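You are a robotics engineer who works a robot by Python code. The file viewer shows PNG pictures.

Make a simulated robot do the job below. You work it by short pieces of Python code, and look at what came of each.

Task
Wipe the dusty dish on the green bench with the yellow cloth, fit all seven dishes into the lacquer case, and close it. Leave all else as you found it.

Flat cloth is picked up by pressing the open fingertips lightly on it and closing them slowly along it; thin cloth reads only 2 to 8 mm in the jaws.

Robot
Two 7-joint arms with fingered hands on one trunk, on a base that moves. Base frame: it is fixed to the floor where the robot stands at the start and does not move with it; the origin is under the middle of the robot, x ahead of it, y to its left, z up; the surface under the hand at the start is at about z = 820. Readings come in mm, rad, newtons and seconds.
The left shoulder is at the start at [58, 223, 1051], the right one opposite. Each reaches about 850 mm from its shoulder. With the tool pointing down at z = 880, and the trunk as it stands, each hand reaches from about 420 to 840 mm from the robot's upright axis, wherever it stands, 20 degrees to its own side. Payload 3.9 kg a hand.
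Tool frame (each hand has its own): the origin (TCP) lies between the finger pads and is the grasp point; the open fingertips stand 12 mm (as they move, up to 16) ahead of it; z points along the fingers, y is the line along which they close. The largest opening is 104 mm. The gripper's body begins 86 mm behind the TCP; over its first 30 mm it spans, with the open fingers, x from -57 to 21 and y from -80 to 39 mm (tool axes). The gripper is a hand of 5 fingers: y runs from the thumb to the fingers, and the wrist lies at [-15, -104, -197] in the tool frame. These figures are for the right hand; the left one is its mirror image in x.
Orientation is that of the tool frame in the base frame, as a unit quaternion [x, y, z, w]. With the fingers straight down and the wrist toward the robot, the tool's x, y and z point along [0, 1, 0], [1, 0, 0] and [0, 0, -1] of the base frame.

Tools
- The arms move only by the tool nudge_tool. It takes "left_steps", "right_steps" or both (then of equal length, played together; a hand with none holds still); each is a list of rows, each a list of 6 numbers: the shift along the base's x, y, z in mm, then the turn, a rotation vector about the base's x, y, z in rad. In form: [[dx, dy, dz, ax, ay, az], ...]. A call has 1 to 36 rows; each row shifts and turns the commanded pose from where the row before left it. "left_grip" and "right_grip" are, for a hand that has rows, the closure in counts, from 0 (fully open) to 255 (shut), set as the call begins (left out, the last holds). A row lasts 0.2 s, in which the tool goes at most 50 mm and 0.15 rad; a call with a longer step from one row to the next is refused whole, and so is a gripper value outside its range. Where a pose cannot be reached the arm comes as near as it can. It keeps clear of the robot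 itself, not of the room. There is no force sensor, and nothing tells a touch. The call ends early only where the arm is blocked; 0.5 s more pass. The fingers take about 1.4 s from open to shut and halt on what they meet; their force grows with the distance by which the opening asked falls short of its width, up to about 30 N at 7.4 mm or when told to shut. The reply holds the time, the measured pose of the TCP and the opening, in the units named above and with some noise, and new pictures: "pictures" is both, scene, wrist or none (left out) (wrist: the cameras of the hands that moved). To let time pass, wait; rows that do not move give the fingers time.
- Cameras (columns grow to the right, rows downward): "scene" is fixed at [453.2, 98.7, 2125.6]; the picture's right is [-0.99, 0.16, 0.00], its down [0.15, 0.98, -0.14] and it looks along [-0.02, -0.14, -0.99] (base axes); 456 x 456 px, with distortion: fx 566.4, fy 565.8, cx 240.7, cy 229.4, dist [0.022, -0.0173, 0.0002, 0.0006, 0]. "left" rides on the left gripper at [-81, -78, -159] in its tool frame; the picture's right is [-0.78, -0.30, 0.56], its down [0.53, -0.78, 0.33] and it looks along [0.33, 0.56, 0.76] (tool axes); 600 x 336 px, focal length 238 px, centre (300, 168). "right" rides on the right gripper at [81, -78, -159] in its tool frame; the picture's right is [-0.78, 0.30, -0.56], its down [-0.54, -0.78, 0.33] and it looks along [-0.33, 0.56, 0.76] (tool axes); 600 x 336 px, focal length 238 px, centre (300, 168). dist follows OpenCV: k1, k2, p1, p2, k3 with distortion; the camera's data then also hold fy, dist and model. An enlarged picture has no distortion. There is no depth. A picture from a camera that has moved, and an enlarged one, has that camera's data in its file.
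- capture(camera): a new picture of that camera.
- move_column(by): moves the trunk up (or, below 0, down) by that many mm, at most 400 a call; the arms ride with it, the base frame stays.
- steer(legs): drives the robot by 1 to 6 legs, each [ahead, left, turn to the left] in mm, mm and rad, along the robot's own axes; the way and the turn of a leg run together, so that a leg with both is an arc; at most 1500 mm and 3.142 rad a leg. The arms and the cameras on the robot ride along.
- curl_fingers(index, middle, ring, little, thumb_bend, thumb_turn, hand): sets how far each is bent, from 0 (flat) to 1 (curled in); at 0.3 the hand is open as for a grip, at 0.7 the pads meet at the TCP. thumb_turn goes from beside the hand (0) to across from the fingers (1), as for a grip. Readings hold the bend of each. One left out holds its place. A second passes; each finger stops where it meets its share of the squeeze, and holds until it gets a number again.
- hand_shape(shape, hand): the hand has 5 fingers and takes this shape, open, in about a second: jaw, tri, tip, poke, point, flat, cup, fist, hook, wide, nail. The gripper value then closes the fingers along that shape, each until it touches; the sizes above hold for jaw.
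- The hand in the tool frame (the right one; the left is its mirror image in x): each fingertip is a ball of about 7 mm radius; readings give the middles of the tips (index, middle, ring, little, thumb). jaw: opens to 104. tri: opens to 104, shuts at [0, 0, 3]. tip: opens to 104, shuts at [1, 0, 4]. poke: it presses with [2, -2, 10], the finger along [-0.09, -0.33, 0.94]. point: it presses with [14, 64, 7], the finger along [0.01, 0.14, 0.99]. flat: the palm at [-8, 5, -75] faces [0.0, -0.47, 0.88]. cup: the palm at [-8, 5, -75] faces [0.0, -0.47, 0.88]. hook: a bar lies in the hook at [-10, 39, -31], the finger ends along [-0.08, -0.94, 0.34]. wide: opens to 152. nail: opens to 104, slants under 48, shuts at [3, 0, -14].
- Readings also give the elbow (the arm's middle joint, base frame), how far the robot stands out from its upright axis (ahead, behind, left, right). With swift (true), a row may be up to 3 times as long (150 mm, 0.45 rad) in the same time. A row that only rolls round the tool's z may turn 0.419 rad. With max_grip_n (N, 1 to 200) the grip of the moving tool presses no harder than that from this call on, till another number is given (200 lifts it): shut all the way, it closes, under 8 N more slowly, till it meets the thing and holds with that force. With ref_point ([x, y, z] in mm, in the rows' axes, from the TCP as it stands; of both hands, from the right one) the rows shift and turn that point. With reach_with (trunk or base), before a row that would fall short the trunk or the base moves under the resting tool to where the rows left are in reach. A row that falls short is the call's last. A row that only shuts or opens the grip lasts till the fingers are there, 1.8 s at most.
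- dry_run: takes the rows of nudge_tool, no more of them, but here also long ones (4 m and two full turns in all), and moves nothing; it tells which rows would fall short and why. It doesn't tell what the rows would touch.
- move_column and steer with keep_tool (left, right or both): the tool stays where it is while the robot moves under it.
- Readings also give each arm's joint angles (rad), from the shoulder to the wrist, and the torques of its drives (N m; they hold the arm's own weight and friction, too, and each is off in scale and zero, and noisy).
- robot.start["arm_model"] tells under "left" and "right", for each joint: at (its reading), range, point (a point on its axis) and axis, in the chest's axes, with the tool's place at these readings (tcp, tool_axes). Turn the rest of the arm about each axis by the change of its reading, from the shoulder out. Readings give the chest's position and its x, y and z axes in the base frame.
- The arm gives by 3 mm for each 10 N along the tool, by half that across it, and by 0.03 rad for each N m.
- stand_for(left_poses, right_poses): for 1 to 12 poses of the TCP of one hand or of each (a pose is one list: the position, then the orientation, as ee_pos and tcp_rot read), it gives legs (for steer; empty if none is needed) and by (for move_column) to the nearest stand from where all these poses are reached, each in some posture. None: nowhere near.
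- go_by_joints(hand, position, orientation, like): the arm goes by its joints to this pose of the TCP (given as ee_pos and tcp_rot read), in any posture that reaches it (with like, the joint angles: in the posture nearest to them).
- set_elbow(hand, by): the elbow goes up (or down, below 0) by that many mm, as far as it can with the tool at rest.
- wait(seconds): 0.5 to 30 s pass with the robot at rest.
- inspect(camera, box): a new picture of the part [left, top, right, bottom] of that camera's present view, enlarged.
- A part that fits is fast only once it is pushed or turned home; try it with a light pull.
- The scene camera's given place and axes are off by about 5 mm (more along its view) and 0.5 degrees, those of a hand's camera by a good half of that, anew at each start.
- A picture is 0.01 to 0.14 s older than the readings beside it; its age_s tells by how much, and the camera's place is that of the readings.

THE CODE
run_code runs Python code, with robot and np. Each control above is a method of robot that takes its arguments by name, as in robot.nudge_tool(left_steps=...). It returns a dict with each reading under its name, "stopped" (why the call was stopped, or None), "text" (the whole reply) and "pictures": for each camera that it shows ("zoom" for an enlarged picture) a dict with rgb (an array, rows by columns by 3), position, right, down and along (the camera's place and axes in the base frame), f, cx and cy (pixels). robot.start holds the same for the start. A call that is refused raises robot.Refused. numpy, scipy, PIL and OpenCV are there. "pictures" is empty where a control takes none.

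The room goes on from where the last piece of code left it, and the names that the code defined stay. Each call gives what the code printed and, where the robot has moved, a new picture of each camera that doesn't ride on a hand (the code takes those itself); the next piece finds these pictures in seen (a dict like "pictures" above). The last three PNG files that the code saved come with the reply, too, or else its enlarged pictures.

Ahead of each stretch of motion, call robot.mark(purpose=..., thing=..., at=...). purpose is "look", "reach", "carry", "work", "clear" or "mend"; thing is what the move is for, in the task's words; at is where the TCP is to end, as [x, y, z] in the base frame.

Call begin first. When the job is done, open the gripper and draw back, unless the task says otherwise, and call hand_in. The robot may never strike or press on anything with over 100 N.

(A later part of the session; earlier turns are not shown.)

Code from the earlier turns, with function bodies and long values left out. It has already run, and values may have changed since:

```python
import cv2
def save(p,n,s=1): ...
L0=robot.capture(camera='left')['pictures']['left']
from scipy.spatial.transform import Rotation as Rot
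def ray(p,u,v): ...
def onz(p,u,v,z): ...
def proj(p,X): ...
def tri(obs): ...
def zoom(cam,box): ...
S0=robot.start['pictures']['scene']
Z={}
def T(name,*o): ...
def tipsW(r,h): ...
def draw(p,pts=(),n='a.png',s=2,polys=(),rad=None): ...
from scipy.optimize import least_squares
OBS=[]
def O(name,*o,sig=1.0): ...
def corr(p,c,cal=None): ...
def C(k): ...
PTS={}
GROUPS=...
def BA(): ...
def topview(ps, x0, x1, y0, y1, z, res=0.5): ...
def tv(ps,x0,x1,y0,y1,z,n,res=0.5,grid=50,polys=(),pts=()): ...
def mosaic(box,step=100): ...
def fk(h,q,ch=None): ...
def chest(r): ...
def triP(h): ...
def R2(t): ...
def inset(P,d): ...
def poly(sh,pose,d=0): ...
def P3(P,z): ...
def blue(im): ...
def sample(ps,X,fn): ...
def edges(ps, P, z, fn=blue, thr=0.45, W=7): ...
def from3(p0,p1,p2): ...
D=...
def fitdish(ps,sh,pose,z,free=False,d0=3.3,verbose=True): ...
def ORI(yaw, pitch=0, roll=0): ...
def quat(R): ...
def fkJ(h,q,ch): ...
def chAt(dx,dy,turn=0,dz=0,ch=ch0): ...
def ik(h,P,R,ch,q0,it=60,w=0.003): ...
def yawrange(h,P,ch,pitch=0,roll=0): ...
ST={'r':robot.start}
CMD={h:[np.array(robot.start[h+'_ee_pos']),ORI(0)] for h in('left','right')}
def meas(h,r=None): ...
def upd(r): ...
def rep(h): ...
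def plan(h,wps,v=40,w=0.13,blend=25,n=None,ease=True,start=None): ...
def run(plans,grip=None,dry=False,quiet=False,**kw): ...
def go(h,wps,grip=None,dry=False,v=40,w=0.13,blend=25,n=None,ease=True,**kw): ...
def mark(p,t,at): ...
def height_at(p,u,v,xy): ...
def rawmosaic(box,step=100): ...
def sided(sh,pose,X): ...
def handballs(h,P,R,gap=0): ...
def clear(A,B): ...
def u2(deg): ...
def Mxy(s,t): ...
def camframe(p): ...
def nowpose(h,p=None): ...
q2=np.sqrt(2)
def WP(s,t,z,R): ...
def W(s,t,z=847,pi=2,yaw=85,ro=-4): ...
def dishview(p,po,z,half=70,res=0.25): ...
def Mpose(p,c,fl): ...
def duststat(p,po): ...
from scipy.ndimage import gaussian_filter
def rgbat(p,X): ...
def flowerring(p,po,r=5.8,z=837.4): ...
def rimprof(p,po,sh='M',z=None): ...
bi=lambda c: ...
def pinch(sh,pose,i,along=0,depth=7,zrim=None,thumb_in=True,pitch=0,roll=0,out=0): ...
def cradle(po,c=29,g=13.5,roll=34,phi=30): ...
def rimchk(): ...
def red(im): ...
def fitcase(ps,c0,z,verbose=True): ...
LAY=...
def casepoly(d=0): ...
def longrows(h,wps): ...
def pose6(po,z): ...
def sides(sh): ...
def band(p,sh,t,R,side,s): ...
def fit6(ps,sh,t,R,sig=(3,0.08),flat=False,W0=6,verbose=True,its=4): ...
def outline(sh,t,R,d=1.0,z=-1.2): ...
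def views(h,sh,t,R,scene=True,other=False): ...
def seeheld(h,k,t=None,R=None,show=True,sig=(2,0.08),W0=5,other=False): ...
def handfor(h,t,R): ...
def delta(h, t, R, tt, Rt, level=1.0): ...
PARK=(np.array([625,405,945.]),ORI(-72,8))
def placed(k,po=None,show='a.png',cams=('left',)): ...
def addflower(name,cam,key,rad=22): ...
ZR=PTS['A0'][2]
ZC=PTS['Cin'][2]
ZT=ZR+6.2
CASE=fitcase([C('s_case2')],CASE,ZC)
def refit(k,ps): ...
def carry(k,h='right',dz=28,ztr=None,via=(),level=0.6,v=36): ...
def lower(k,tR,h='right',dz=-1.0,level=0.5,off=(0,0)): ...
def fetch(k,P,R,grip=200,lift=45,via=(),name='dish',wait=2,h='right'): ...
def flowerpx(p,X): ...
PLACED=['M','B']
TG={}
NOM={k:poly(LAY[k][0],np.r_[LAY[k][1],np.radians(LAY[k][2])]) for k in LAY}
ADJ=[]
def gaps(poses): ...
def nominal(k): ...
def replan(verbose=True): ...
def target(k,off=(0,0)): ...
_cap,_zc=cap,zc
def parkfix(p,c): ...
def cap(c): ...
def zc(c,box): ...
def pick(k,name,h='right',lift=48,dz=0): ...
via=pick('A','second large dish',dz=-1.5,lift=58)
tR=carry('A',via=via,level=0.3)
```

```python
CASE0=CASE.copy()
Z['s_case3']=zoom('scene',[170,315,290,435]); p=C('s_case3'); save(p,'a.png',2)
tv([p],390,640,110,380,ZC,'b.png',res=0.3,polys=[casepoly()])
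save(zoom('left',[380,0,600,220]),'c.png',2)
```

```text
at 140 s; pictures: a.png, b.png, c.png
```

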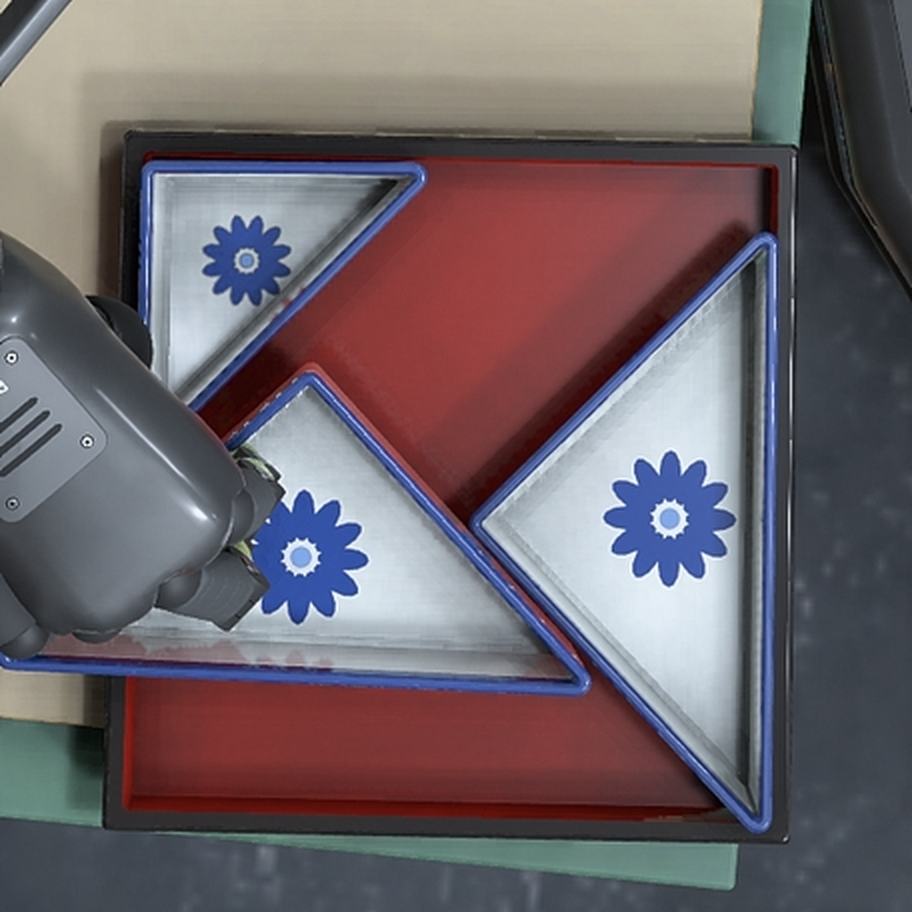

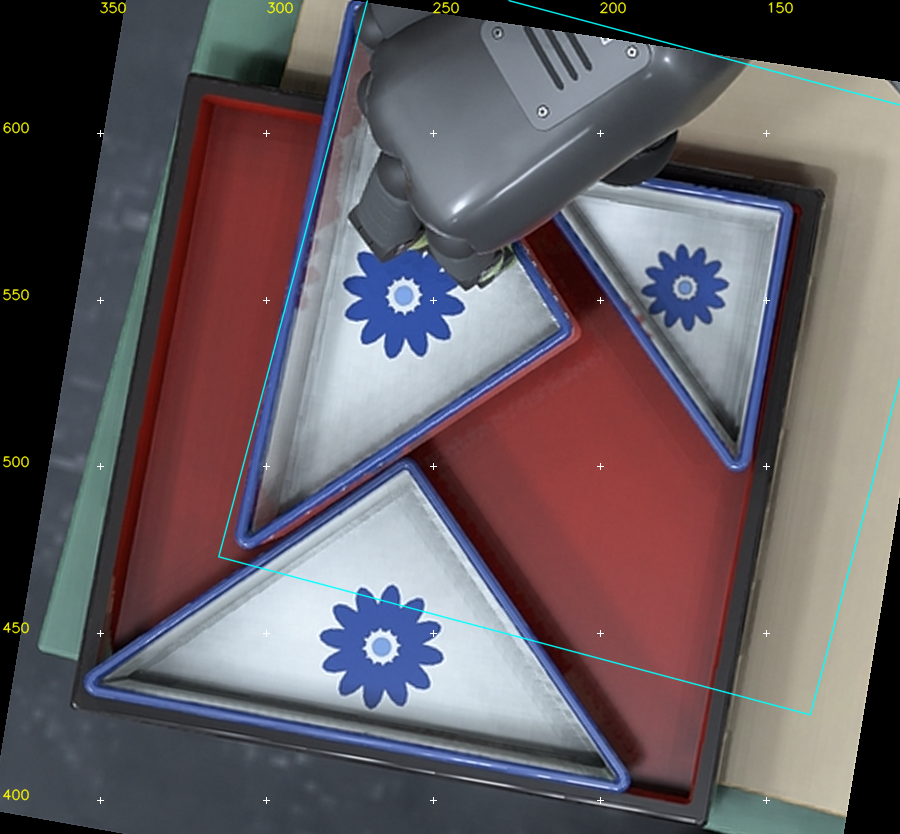

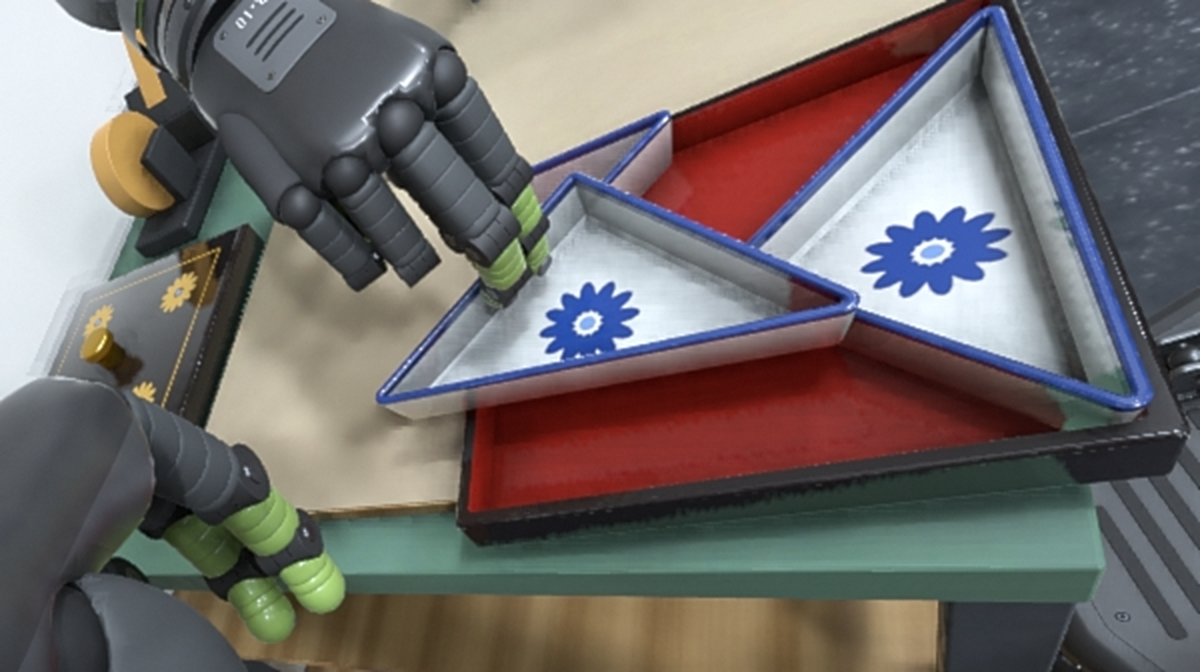

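```python
CASE=fitcase([p],[504,245.5,np.radians(-10),91.85],ZC)
placed('M',po=np.array([553.5,174.5,np.radians(-54)]),show=None); placed('B',po=np.array([447,265.5,np.radians(-10.3)]),show=None)
def incase(k): 
    return R2(-CASE[2])@(D[k][1][:2]-CASE[:2]),np.degrees(D[k][1][2]-CASE[2])
print(incase('M'),incase('B'))
t,R=tR; lev=Rot.from_euler('z',np.arctan2(R[1,0],R[0,0])).as_matrix()
P0_,R0_=CMD['right']; P1,R1=delta('right',t,R,np.array([575,20,935.]),lev,0.9)
mark('mend','second large dish',P1)
wp=[(P0_+[2,-3,25],R0_),(P0_+[2,-10,55],R1),(P1,R1)]
go('right',wp,dry=True,v=22)
r=go('right',wp,v=26,w=0.08,blend=12); print(r['right_elbow'],r['right_fingertips'])
tR=seeheld('right','A',W0=7)
```

```text
case [505.25 245.87] ang -10.52 half 91.77 rms 0.10 [10 53  4 55]
M t [554.57 175.06 863.26] yaw -54.9 tilt [0. 0.] med 0.63 [(0, 0, 17), (0, 1, 44), (0, 2, 34)]
M off (case axes) [-34.42  41.82] deg 4.41
L t [445.68 267.28 863.26] yaw -10.6 tilt [0. 0.] med 0.82 [(0, 0, 52), (0, 1, 76), (0, 2, 52)]
B off (case axes) [-41.33  44.3 ] deg 4.81
(array([ 61.41, -60.62]), np.float64(-44.43040829004884)) (array([-62.48,  10.17]), np.float64(-0.07746275563548069))
15 rows: every row is in reach
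right fingertips at the last pose, as now bent (base frame): [[585.0, -12.0, 928.0], [599.0, -2.0, 930.0], [628.0, -26.0, 991.0], [640.0, -23.0, 996.0], [599.0, -17.0, 927.0]]
right pos [595.6 -12.3 931.5] err [-0.31  0.2   3.14] rot mrad [-6.97 -1.3   0.63] w 0.2 t 143.5 stop None
[396.1, -250.8, 1027.6] [[7.7, 5.9, 3.7], [-9.3, 6.4, 4.2], [-24.9, -3.8, -64.8], [-36.7, -5.9, -70.0], [0.4, -6.4, 3.3]]
L t [573.67  20.73 935.18] yaw -105.0 tilt [-1.91  0.75] med 0.28 [(0, 0, 11), (0, 1, 3), (1, 0, 20), (1, 1, 78), (1, 2, 52)]
at 143 s; pictures: scene, a.png, b.png
```

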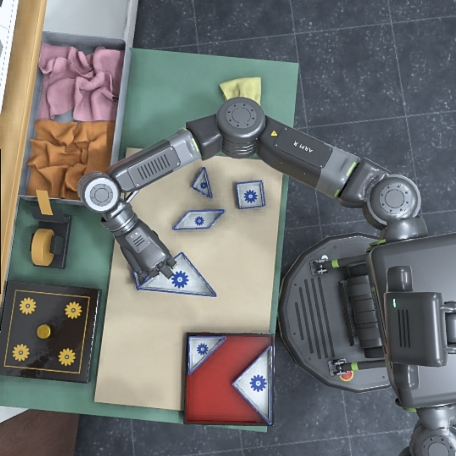

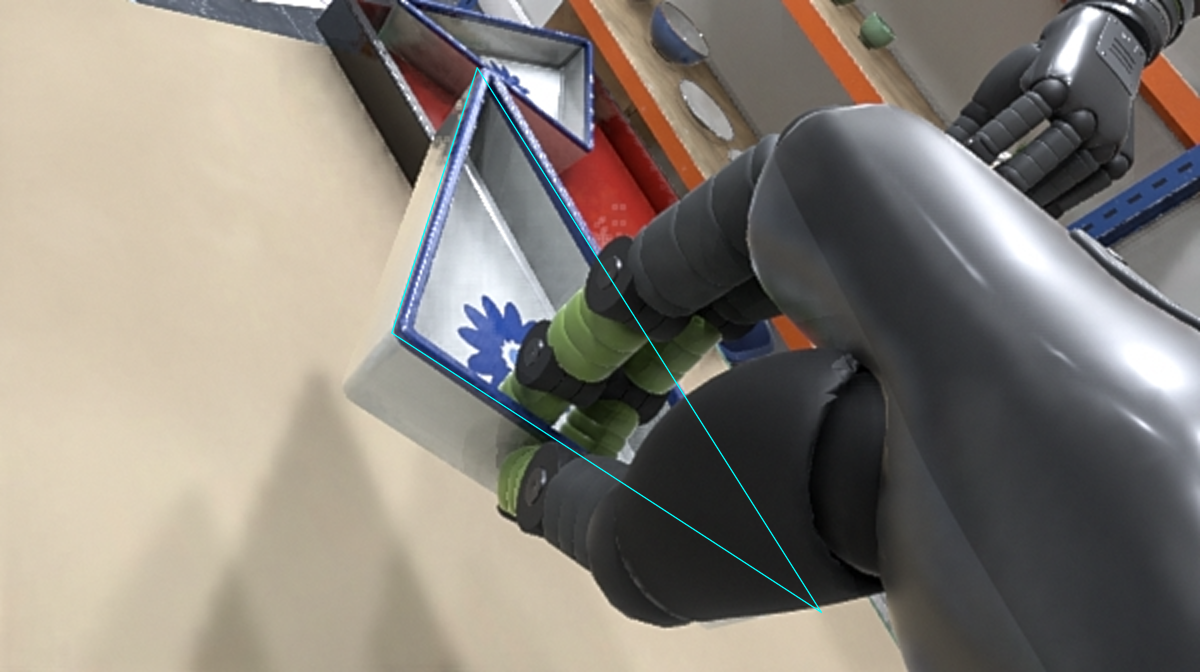

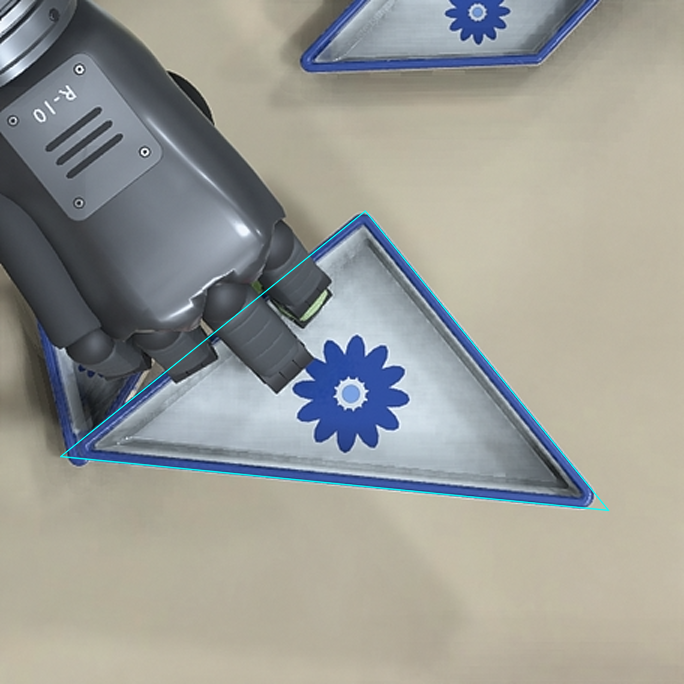

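```python
print('rack foot',onz(C('l_1'),462/2,610/2,0),onz(corr(L0,'l'),424/2,604/2,0),onz(C('l_1'),441/2,665/2,150))
def vpose(c,back=0,z=846):
    a=np.degrees(c[2]); th=np.array([0,-43.5,2.5]); ix=np.array([-9,42.5,4.]); R=ORI(a+45+6,0,0)
    mid=c[:2]+u2(a+135)*(98*q2-(43.2-7*q2)+back); return np.r_[mid,z]-R@((th+ix)/2),R
Pa,Ra=vpose(CASE,8); Pb,Rb=vpose(CASE0,-1.5); print(Pa,Pb)
wp=[(Pa+[0,0,60],Ra),(Pa,Ra),(Pb,Rb)]
Bp=np.r_[CASE0[:2]+R2(CASE0[2])@incase('B')[0],CASE0[2]]; PB2,RB2=pinch('L',Bp,0,along=-5,zrim=ZT,pitch=-6)
print(robot.dry_run(left_steps=longrows('left',wp+[(Pb+[0,0,45],Rb),(PB2+[0,0,35],RB2),(PB2,RB2),PARK]))['text'])
q=np.array(ST['r']['left_joint angles']); ch=chest(ST['r'])
for P,R in wp+[(PB2,RB2)]:
    q,e,pts=ik('left',P,R,ch,q,w=1e-4); print(q,round(e,2),pts[3])
```

```text
rack foot [ 889.44 1458.71    0.  ] [ 886.83 1462.44    0.  ] [ 745.92 1402.36  150.  ]
[438.56 343.   849.25] [483.77 295.7  849.25]
every row is in reach
left fingertips at the last pose, as now bent (base frame): [[621.0, 390.0, 945.0], [639.0, 394.0, 945.0], [644.0, 429.0, 1001.0], [654.0, 435.0, 1007.0], [620.0, 422.0, 941.0]]
[ 2.17  0.65 -1.73  2.48  1.47 -1.89  2.45] 0.0 [ 389.45  582.44 1158.98]
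[ 1.87  0.64 -1.71  2.49  1.22 -1.99  2.49] 2.42 [ 412.4   580.14 1081.1 ]
[ 1.93  0.51 -1.76  2.31  1.19 -1.87  2.38] 0.0 [ 431.65  541.81 1100.4 ]
[ 1.95  0.47 -1.72  2.16  1.25 -1.75  2.18] 0.0 [ 435.48  531.24 1106.57]
at 143 s; pictures: scene
```

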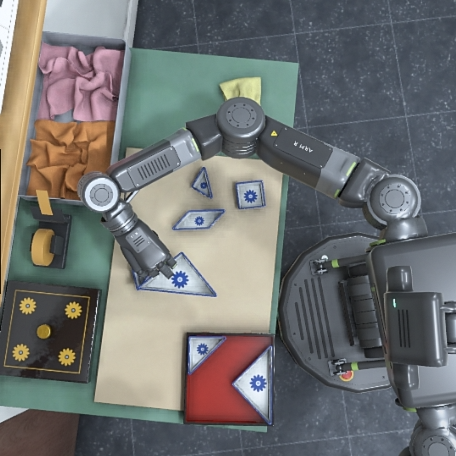

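```python
mark('mend','lacquer case',Pb)
wp=[(Pa+[10,12,62],Ra),(Pa+[0,0,30],Ra),(Pa+[0,0,-1],Ra)]
res=go('left',wp,dry=True,v=28,blend=15)
r=go('left',wp,grip=83,v=24,w=0.135,blend=15); print(r['left_fingertips'],r['left_elbow'],r['left_joint angles']); rep('right')
Pn,Rn=nowpose('left'); tp=np.array(r['left_fingertips'])@Rn.T+Pn
for t in tp[[0,1,4]]: print(t,R2(-CASE[2])@(t[:2]-CASE[:2]))
draw(cap('left'),tp[[0,1,4]],'a.png',rad=7,polys=[P3(casepoly(6.2),ZC)])
```

```text
20 rows: every row is in reach
left fingertips at the last pose, as now bent (base frame): [[456.0, 348.0, 846.0], [445.0, 363.0, 846.0], [417.0, 360.0, 906.0], [409.0, 367.0, 912.0], [427.0, 335.0, 847.0]]
left pos [437.7 345.1 850.9] err [-0.86  2.1   2.65] rot mrad [-2.65 -0.98 -0.48] w 70.4 t 148.4 stop None
[[-9.3, 42.1, 4.1], [8.9, 41.5, 4.3], [24.9, -6.9, -56.2], [36.1, -8.4, -61.2], [0.0, -42.2, 2.7]] [400.6, 577.5, 1130.0] [2.075, 0.634, -1.885, 2.517, 1.274, -1.826, 2.541]
right pos [595.1 -12.6 931.8] err [-0.81 -0.1   3.44] rot mrad [2.91 0.94 2.89] w 0.2 t 148.4 stop None
[475.59 365.48 846.51] [-50.99 112.18]
[463.34 378.94 846.26] [-65.49 123.19]
[405.37 317.92 848.09] [-111.35   52.61]
at 148 s; pictures: scene, a.png
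```

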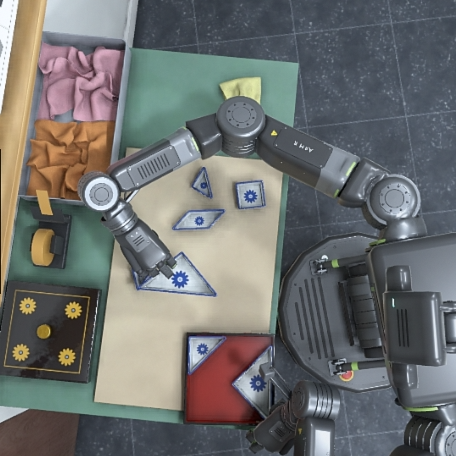

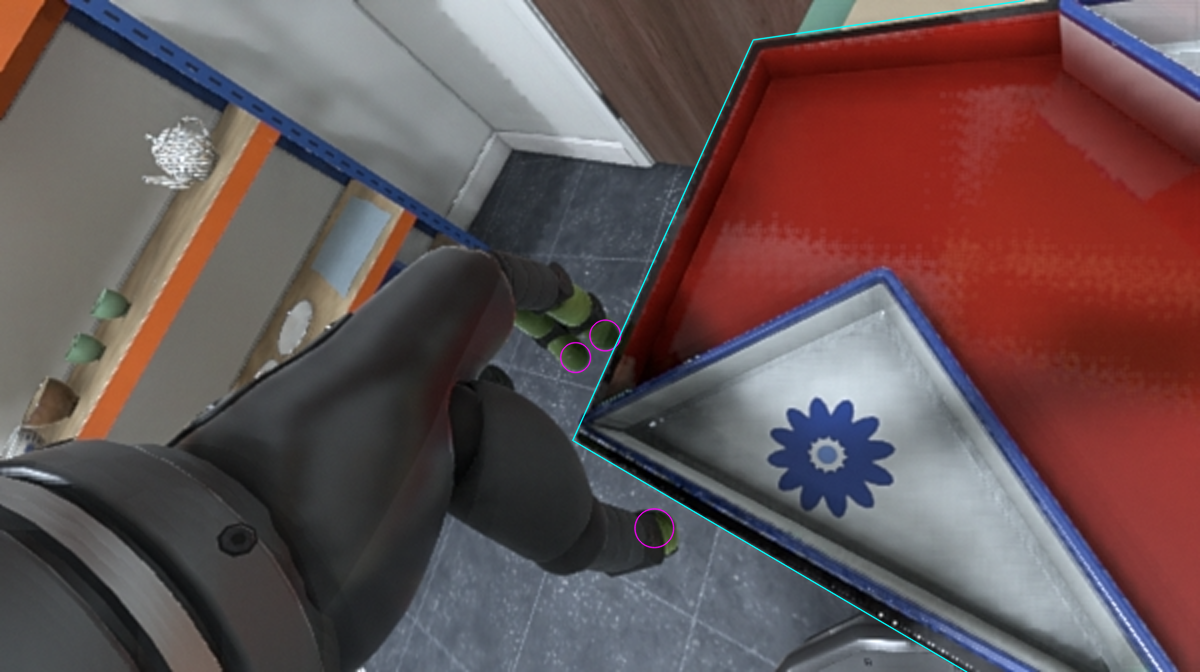

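```python
Pc,Rc=vpose(CASE,0)
p1=plan('left',[(Pc+[0,-1,-1],Rc),(Pb+[0,-1,-1],Rb)],v=8,w=0.05,blend=3)
bk=np.r_[u2(120)*7,0]
p2=plan('left',[(Pb+bk+[0,0,2],Rb),(Pb+bk+[0,0,48],Rb),(PB2+[0,0,38],RB2)],v=22,blend=10,start=p1[1])
r=run({'left':(p1[0]+p2[0],p2[1])})
p=zc('scene',[155,303,265,413]); save(p,'b.png',2)
pl_=cap('left'); draw(pl_,[],'a.png',polys=[P3(np.array([[1,-1],[1,1],[-1,1],[-1,-1.]])*CASE0[3]@R2(CASE0[2]).T+CASE0[:2],ZC),P3(poly('L',Bp,1),ZT-1.2)])
```

```text
left pos [508.  262.1 899.4] err [0.58 2.54 1.86] rot mrad [-0.24 -2.16  7.27] w 69.9 t 152.2 stop None
at 152 s; pictures: scene, b.png, a.png
```

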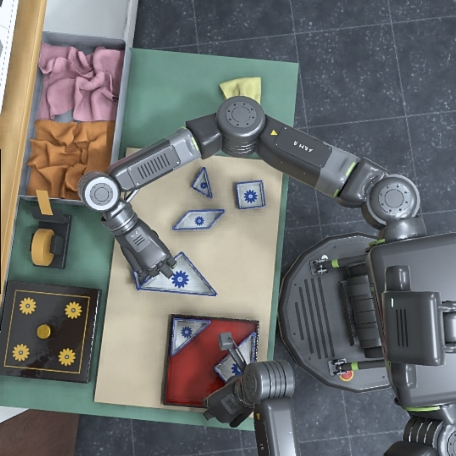

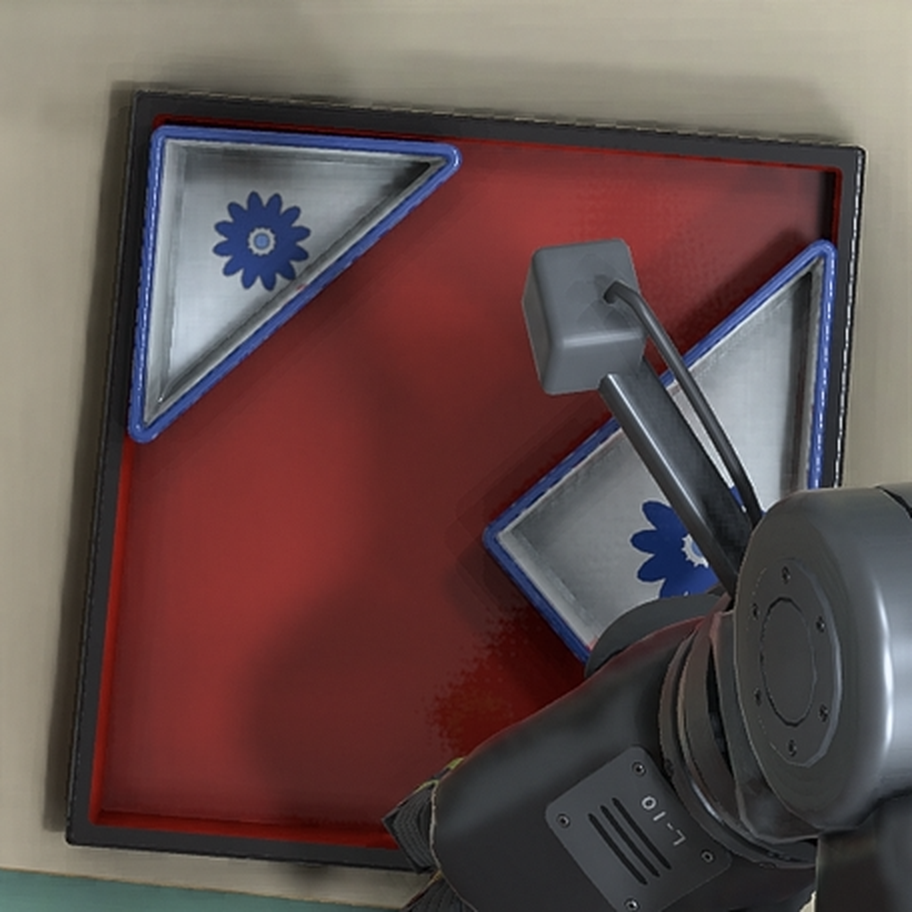

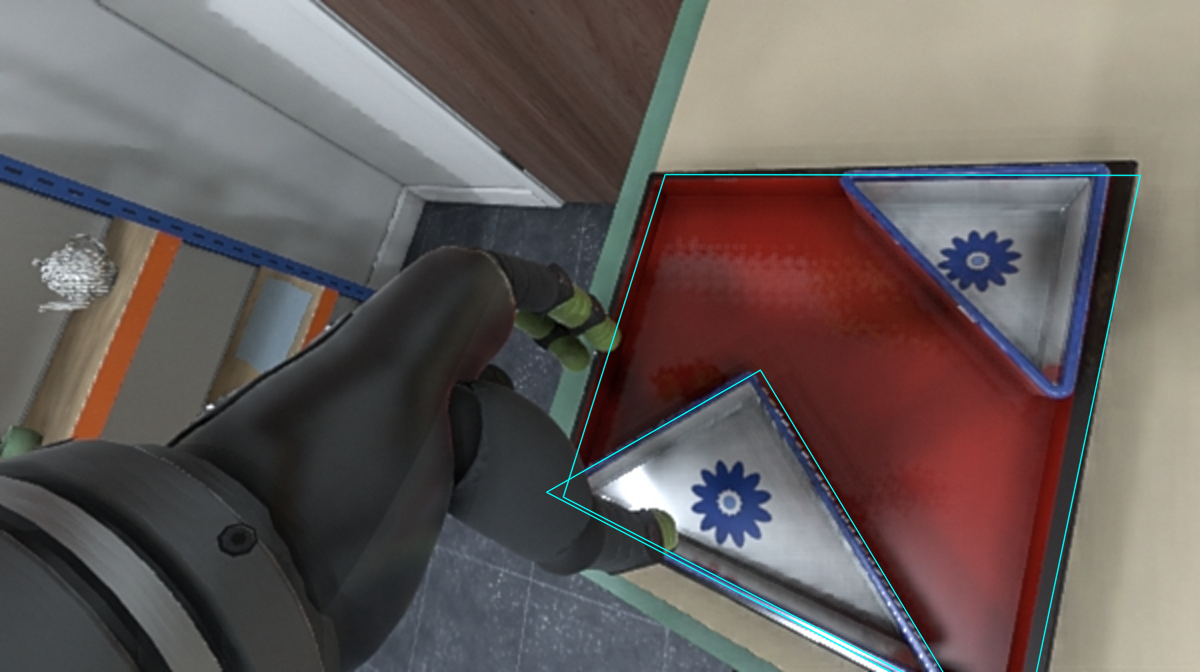

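```python
rel={k:np.r_[R2(-CASE[2])@(D[k][1][:2]-CASE[:2]),D[k][1][2]-CASE[2]] for k in PLACED}
def frc(v): return np.r_[CASE[:2]+R2(CASE[2])@v[:2],CASE[2]+v[2]]
CASE=fitcase([p],[540,207,np.radians(-13.8),91.85],ZC); CASE=fitcase([p],CASE,ZC); CASE[3]=91.85
for k in PLACED: placed(k,po=frc(rel[k]),show=None); print(incase(k))
PB2,RB2=pinch('L',D['B'][1],0,along=-5,zrim=ZT,depth=8,pitch=-5)
e=nowpose('left')[0]-CMD['left'][0]; print(e)
mark('mend','first large dish',PB2)
r=go('left',[(PB2-e+[0,0,30],RB2),(PB2-e,RB2)],grip=200,v=9,n=8)
Pn,Rn=nowpose('left'); tp=np.array(r['left_fingertips'])@Rn.T+Pn
for t in tp[[0,1,4]]: print(t,sided(*D['B'],t))
r=upd(robot.nudge_tool(left_steps=[[0]*6]*3,left_grip=255,max_grip_n=14)); print(r['left_fingertips'])
t,R=seeheld('left','B',*pose6(D['B'][1],ZT),sig=(1.5,0.01),W0=3)
```

```text
case [538.64 205.48] ang -13.88 half 91.75 rms 0.01 [31 25  4 56]
case [538.64 205.49] ang -13.88 half 91.75 rms 0.01 [31 25  4 56]
M t [583.69 132.63 863.26] yaw -58.1 tilt [0. 0.] med 0.66 [(0, 0, 34), (0, 1, 51), (0, 2, 34)]
M off (case axes) [1.64 5.52] deg 1.26
(array([ 61.21, -59.92]), np.float64(-44.2119594956864))
L t [480.29 230.13 863.26] yaw -14.0 tilt [0. 0.] med 0.79 [(0, 0, 16), (0, 1, 30), (0, 2, 42)]
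B off (case axes) [-1.34 14.04] deg 1.40
(array([-62.56,   9.93]), np.float64(-0.12071339660632378))
[0.8  2.63 0.63]
left pos [506.9 263.7 858.8] err [0.87 4.22 0.89] rot mrad [-1.37  1.87 -2.29] w 21.9 t 154.3 stop None
[527.64 262.78 852.68] [-14.97  68.04  46.02]
[517.99 278.33 854.01] [-14.71  54.92  64.33]
[490.99 251.44 856.95] [22.28 35.23 55.18]
[[-9.3, 6.4, 4.2], [9.7, 7.3, 4.6], [24.7, -6.2, -63.8], [36.3, -6.6, -69.9], [-0.5, -6.1, 2.9]]
L t [479.81 230.06 866.88] yaw -13.8 tilt [-0.1   0.03] med 0.75 [(0, 0, 18), (0, 1, 40), (0, 2, 35), (1, 0, 12), (1, 1, 25), (1, 2, 37)]
at 157 s; pictures: scene, a.png, b.png
```

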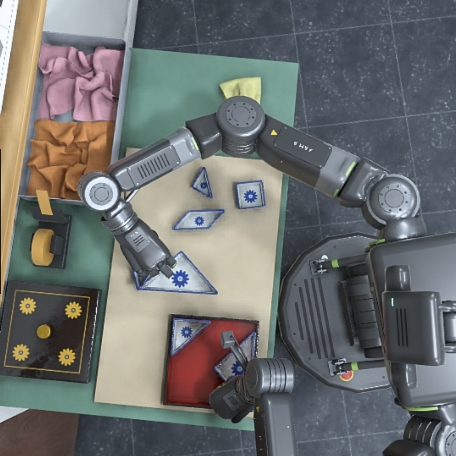

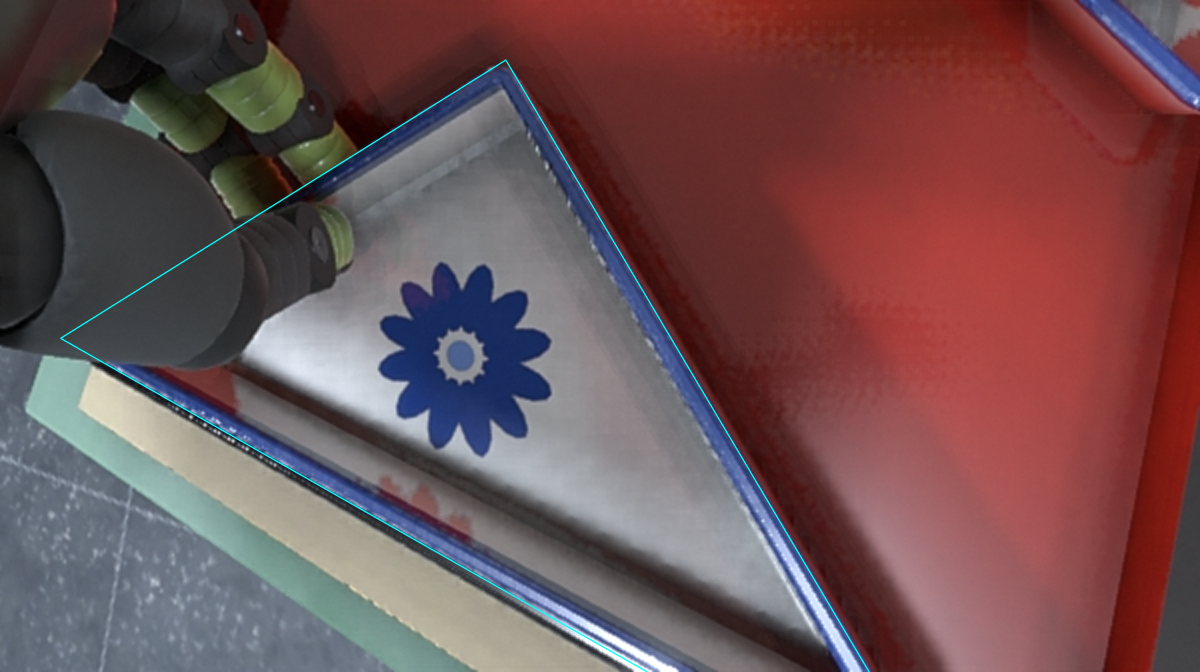

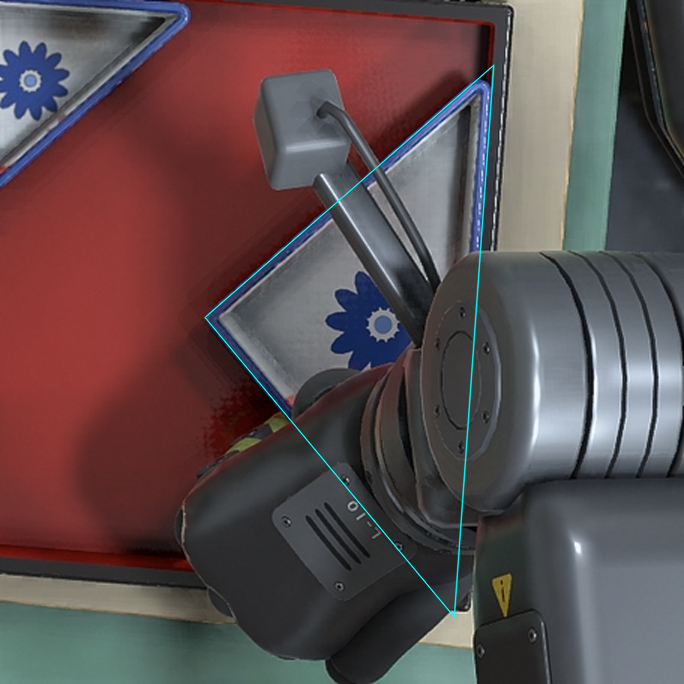

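```python
d=R2(CASE[2])@np.array([1.6,-10.4])
r=go('left',[(CMD['left'][0]+np.r_[d,0],None)],v=4)
p=zc('scene',[155,303,265,413]); CASE=fitcase([p],CASE,ZC); CASE[3]=91.85
placed('B',po=np.r_[D['B'][1][:2]+d,D['B'][1][2]]); print(incase('B'))
```

```text
left pos [505.3 251.9 859.1] err [0.21 2.9  1.19] rot mrad [-1.37  1.87 -2.29] w 0.2 t 158.0 stop None
case [538.64 205.49] ang -13.85 half 91.73 rms 0.01 [31 34  0 57]
L t [478.06 220.33 863.26] yaw -14.2 tilt [0. 0.] med 0.68 [(0, 0, 12), (0, 1, 24), (0, 2, 38)]
B off (case axes) [-1.16  3.99] deg 1.22
(array([-62.37,  -0.1 ]), np.float64(-0.3304133232520253))
at 158 s; pictures: scene, a.png
```

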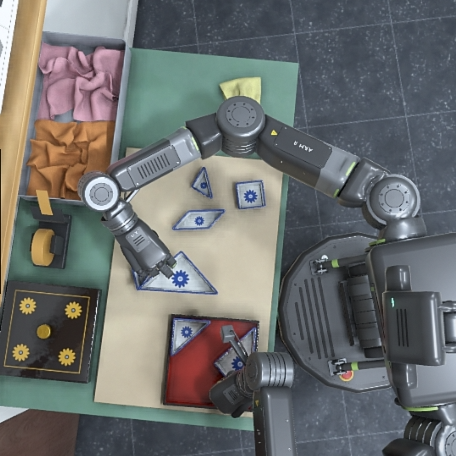

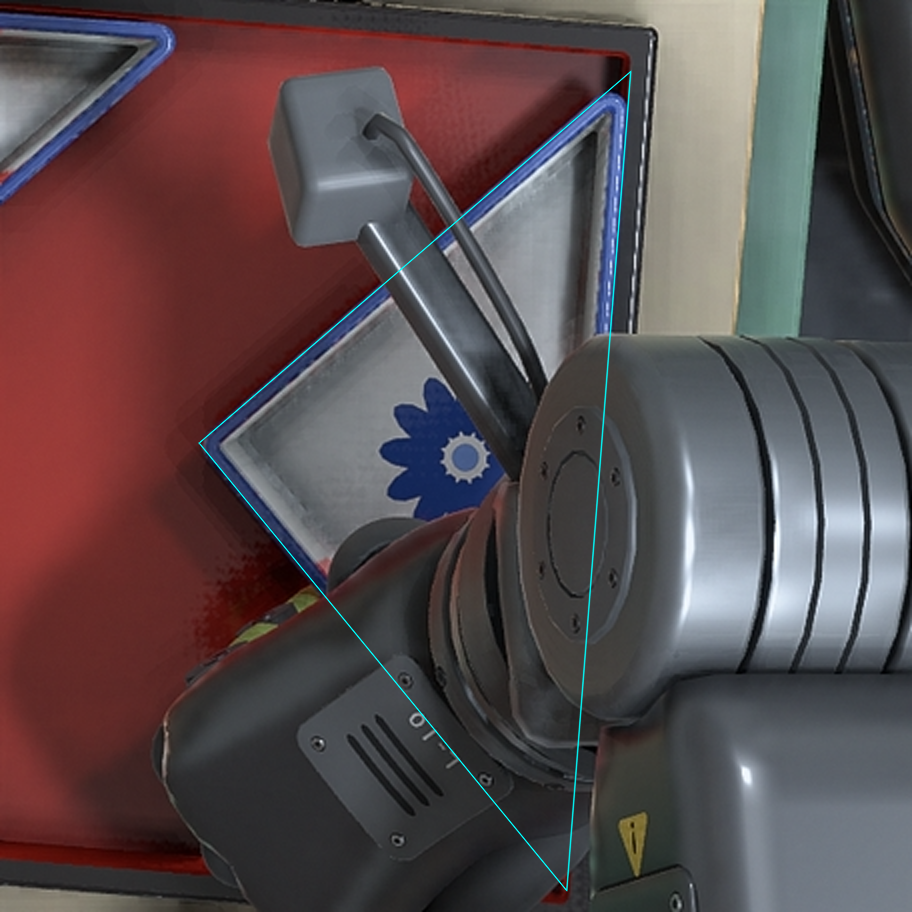

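```python
replan()
t,R=seeheld('right','A',show=False)
P0_,R0_=CMD['left']
rows,end=plan('left',[(P0_+[0,0,60],R0_),(np.array([560,380,945.]),ORI(-10,4)),PARK],v=40,w=0.14,blend=25); pl=([[0.]*6]*2+rows,end)
P1,R1=delta('right',t,R,*pose6(target('A'),ZT+36),0.7)
rows,end=plan('right',[(np.r_[P1[:2],CMD['right'][0][2]-6],R1),(P1,R1)],v=32,blend=6); pr=([[0.]*6]*8+rows,end)
run({'left':pl,'right':pr},dry=True)
mark('carry','second large dish',P1-[0,0,36])
r=run({'left':pl,'right':pr},{'left':205}); print(r['right_elbow'],r['right_fingertips'])
p=zc('scene',[155,303,265,413]); c=fitcase([p],CASE,ZC)
for k in PLACED: placed(k,po=D[k][1],show=None); print(incase(k))
replan()
tR=seeheld('right','A',other=True); print(target('A')[:2],np.degrees(target('A')[2]))
```

```text
B-wall 0.9/0.0 B-S1 3.3/3.1 B-P 3.5/3.4 A-S2 3.2/3.1 A-Q 3.5/3.3 A-wall 1.8/1.6 A-B 2.5/3.1 M-wall 1.4/2.3 M-Q 3.2/3.7 M-P 3.1/3.9 M-wall 2.2/3.2 S2-wall 2.1/2.2 Q-S2 3.2/3.2 Q-S1 3.1/3.3 P-wall 2.2/2.0 P-S1 3.0/2.9
L t [572.6   18.82 934.36] yaw -102.9 tilt [-1.11 -0.5 ] med 0.30 [(0, 0, 12), (0, 1, 8), (0, 2, 24), (1, 0, 19), (1, 1, 78), (1, 2, 52)]
19 rows: every row is in reach
left fingertips at the last pose, as now bent (base frame): [[619.0, 397.0, 944.0], [637.0, 403.0, 944.0], [644.0, 428.0, 1011.0], [655.0, 433.0, 1017.0], [623.0, 412.0, 943.0]]
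right fingertips at the last pose, as now bent (base frame): [[563.0, 235.0, 893.0], [579.0, 244.0, 895.0], [607.0, 220.0, 955.0], [619.0, 223.0, 960.0], [577.0, 229.0, 890.0]]
left pos [626.1 406.6 947.7] err [1.1 1.6 2.7] rot mrad [ 0.82  6.01 -0.4 ] w 18.3 t 164.1 stop None
right pos [575.9 233.4 895.5] err [ 2.15 -0.26  2.37] rot mrad [ 1.71 -2.98  2.55] w 0.2 t 164.1 stop None
[451.2, -129.6, 1011.2] [[8.7, 4.7, 3.9], [-8.8, 5.7, 2.5], [-24.9, -3.8, -64.8], [-36.7, -5.9, -70.0], [0.0, -8.0, 4.4]]
case [538.51 205.11] ang -13.87 half 91.36 rms 0.09 [ 1  2  1 57]
M t [583.44 132.57 863.26] yaw -58.2 tilt [0. 0.] med 0.66 [(0, 0, 21), (0, 1, 42), (0, 2, 34)]
M off (case axes) [-0.23 -0.11] deg -0.06
(array([ 60.95, -60.08]), np.float64(-44.30686696833281))
L t [477.84 219.29 863.26] yaw -14.1 tilt [0. 0.] med 0.82 [(0, 0, 52), (0, 1, 78), (0, 2, 52)]
B off (case axes) [ 0.04 -1.06] deg 0.11
(array([-62.33,  -1.16]), np.float64(-0.22230975855144966))
B-wall 0.8/0.2 B-S1 3.3/3.0 B-P 3.3/3.0 A-S2 3.2/3.1 A-Q 3.8/3.6 A-wall 1.8/1.8 A-B 2.7/3.1 M-wall 1.7/2.5 M-Q 3.5/3.9 M-P 2.9/3.4 M-wall 2.2/3.0 S2-wall 2.0/2.2 Q-S2 3.1/3.2 Q-S1 3.1/3.2 P-wall 2.0/2.2 P-S1 2.9/2.9
L t [552.61 265.83 901.93] yaw -103.9 tilt [ 0.89 -0.41] med 0.50 [(0, 0, 11), (0, 1, 9), (0, 2, 21), (1, 0, 17), (1, 1, 77), (1, 2, 51), (2, 0, 27), (2, 1, 60), (2, 2, 28)]
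[550.15 265.55] -103.85999521446831
at 164 s; pictures: scene, a.png, b.png, c.png
```

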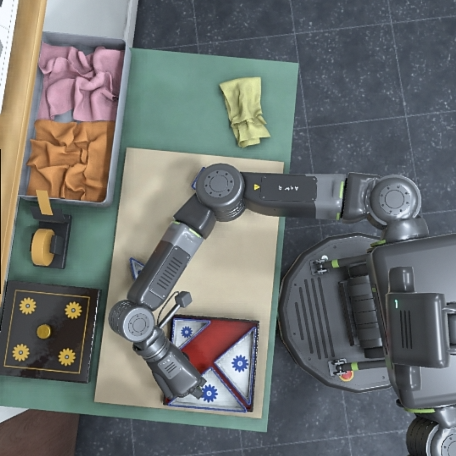

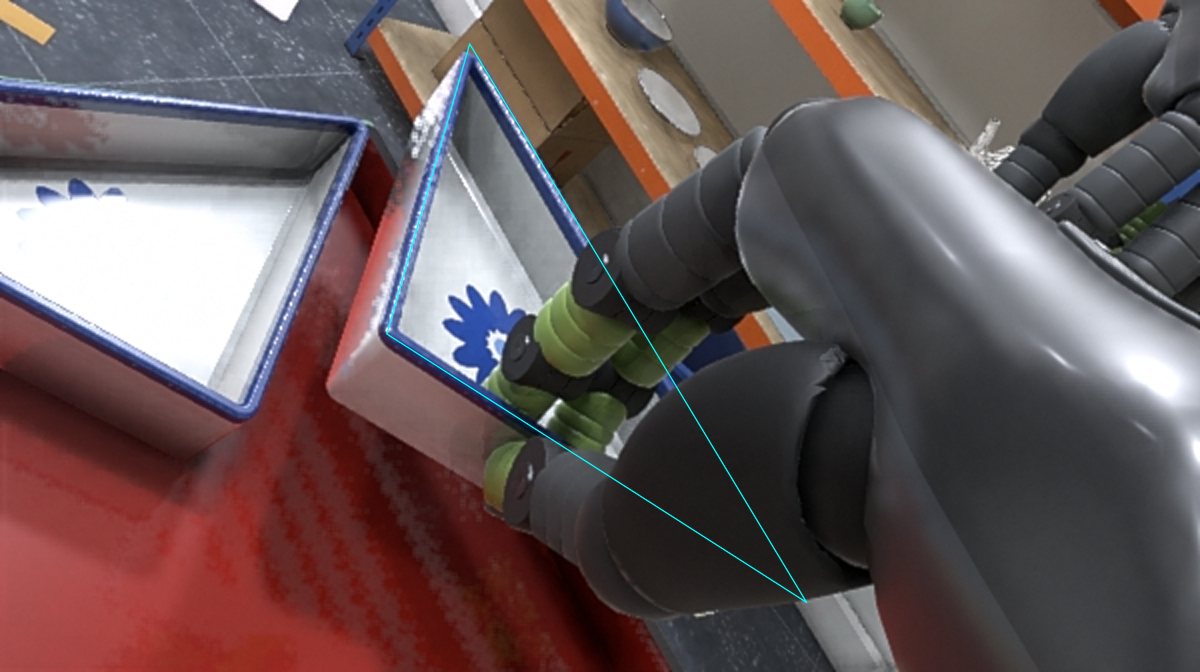

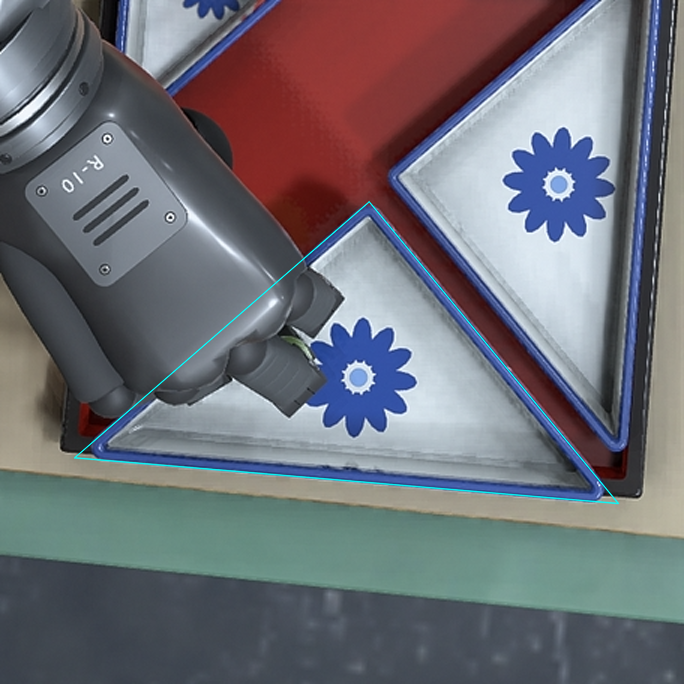

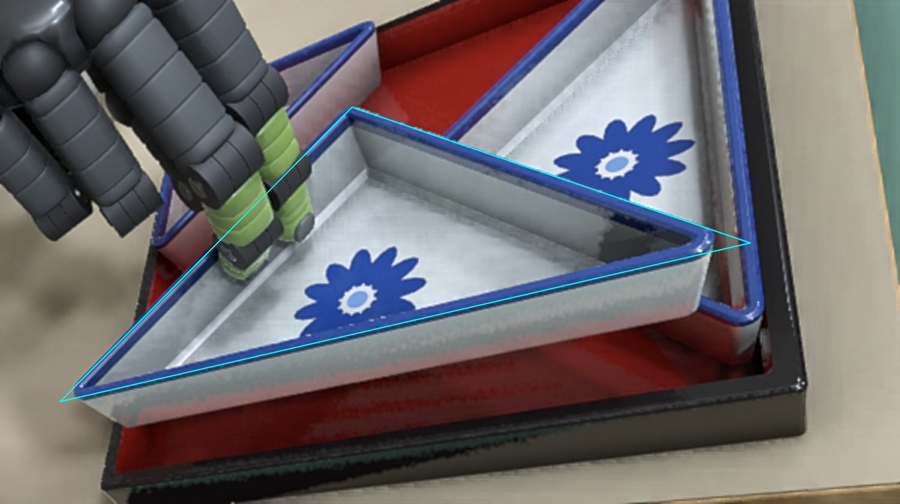

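```python
def lower(k,tR,h='right',dz=-1.0,level=0.5,off=(0,0),v=7):
    t,R=tR; P1,R1=delta(h,t,R,*pose6(target(k,off=off),ZT+dz),level); e0=nowpose(h)[0]-CMD[h][0]
    r=go(h,[(np.r_[P1[:2],CMD[h][0][2]-6],R1),(P1,R1)],v=v,blend=3)
    print('extra deflection',nowpose(h)[0]-P1-e0); t,R=seeheld(h,k,other=True,W0=3,sig=(2,0.03)); g=target(k)
    print(k,'off (case axes)',R2(-CASE[2])@(t[:2]-g[:2]),'dz %.1f'%(t[2]-ZT),'deg %.2f'%((np.degrees(np.arctan2(R[1,0],R[0,0])-g[2])+180)%360-180)); return t,R
tR=lower('A',tR,dz=0)
```

```text
right pos [572.4 232.1 858.5] err [ 1.02 -1.27  3.76] rot mrad [5.79 2.92 1.54] w 0.2 t 166.1 stop None
extra deflection [1.58 2.83 0.2 ]
L t [549.51 266.46 864.52] yaw -104.2 tilt [ 0.2  -1.17] med 0.57 [(0, 0, 11), (0, 2, 10), (1, 0, 17), (1, 1, 78), (1, 2, 51), (2, 0, 6), (2, 1, 67), (2, 2, 51)]
A off (case axes) [-0.84  0.73] dz 1.3 deg -0.32
at 166 s; pictures: scene, a.png, b.png, c.png
```

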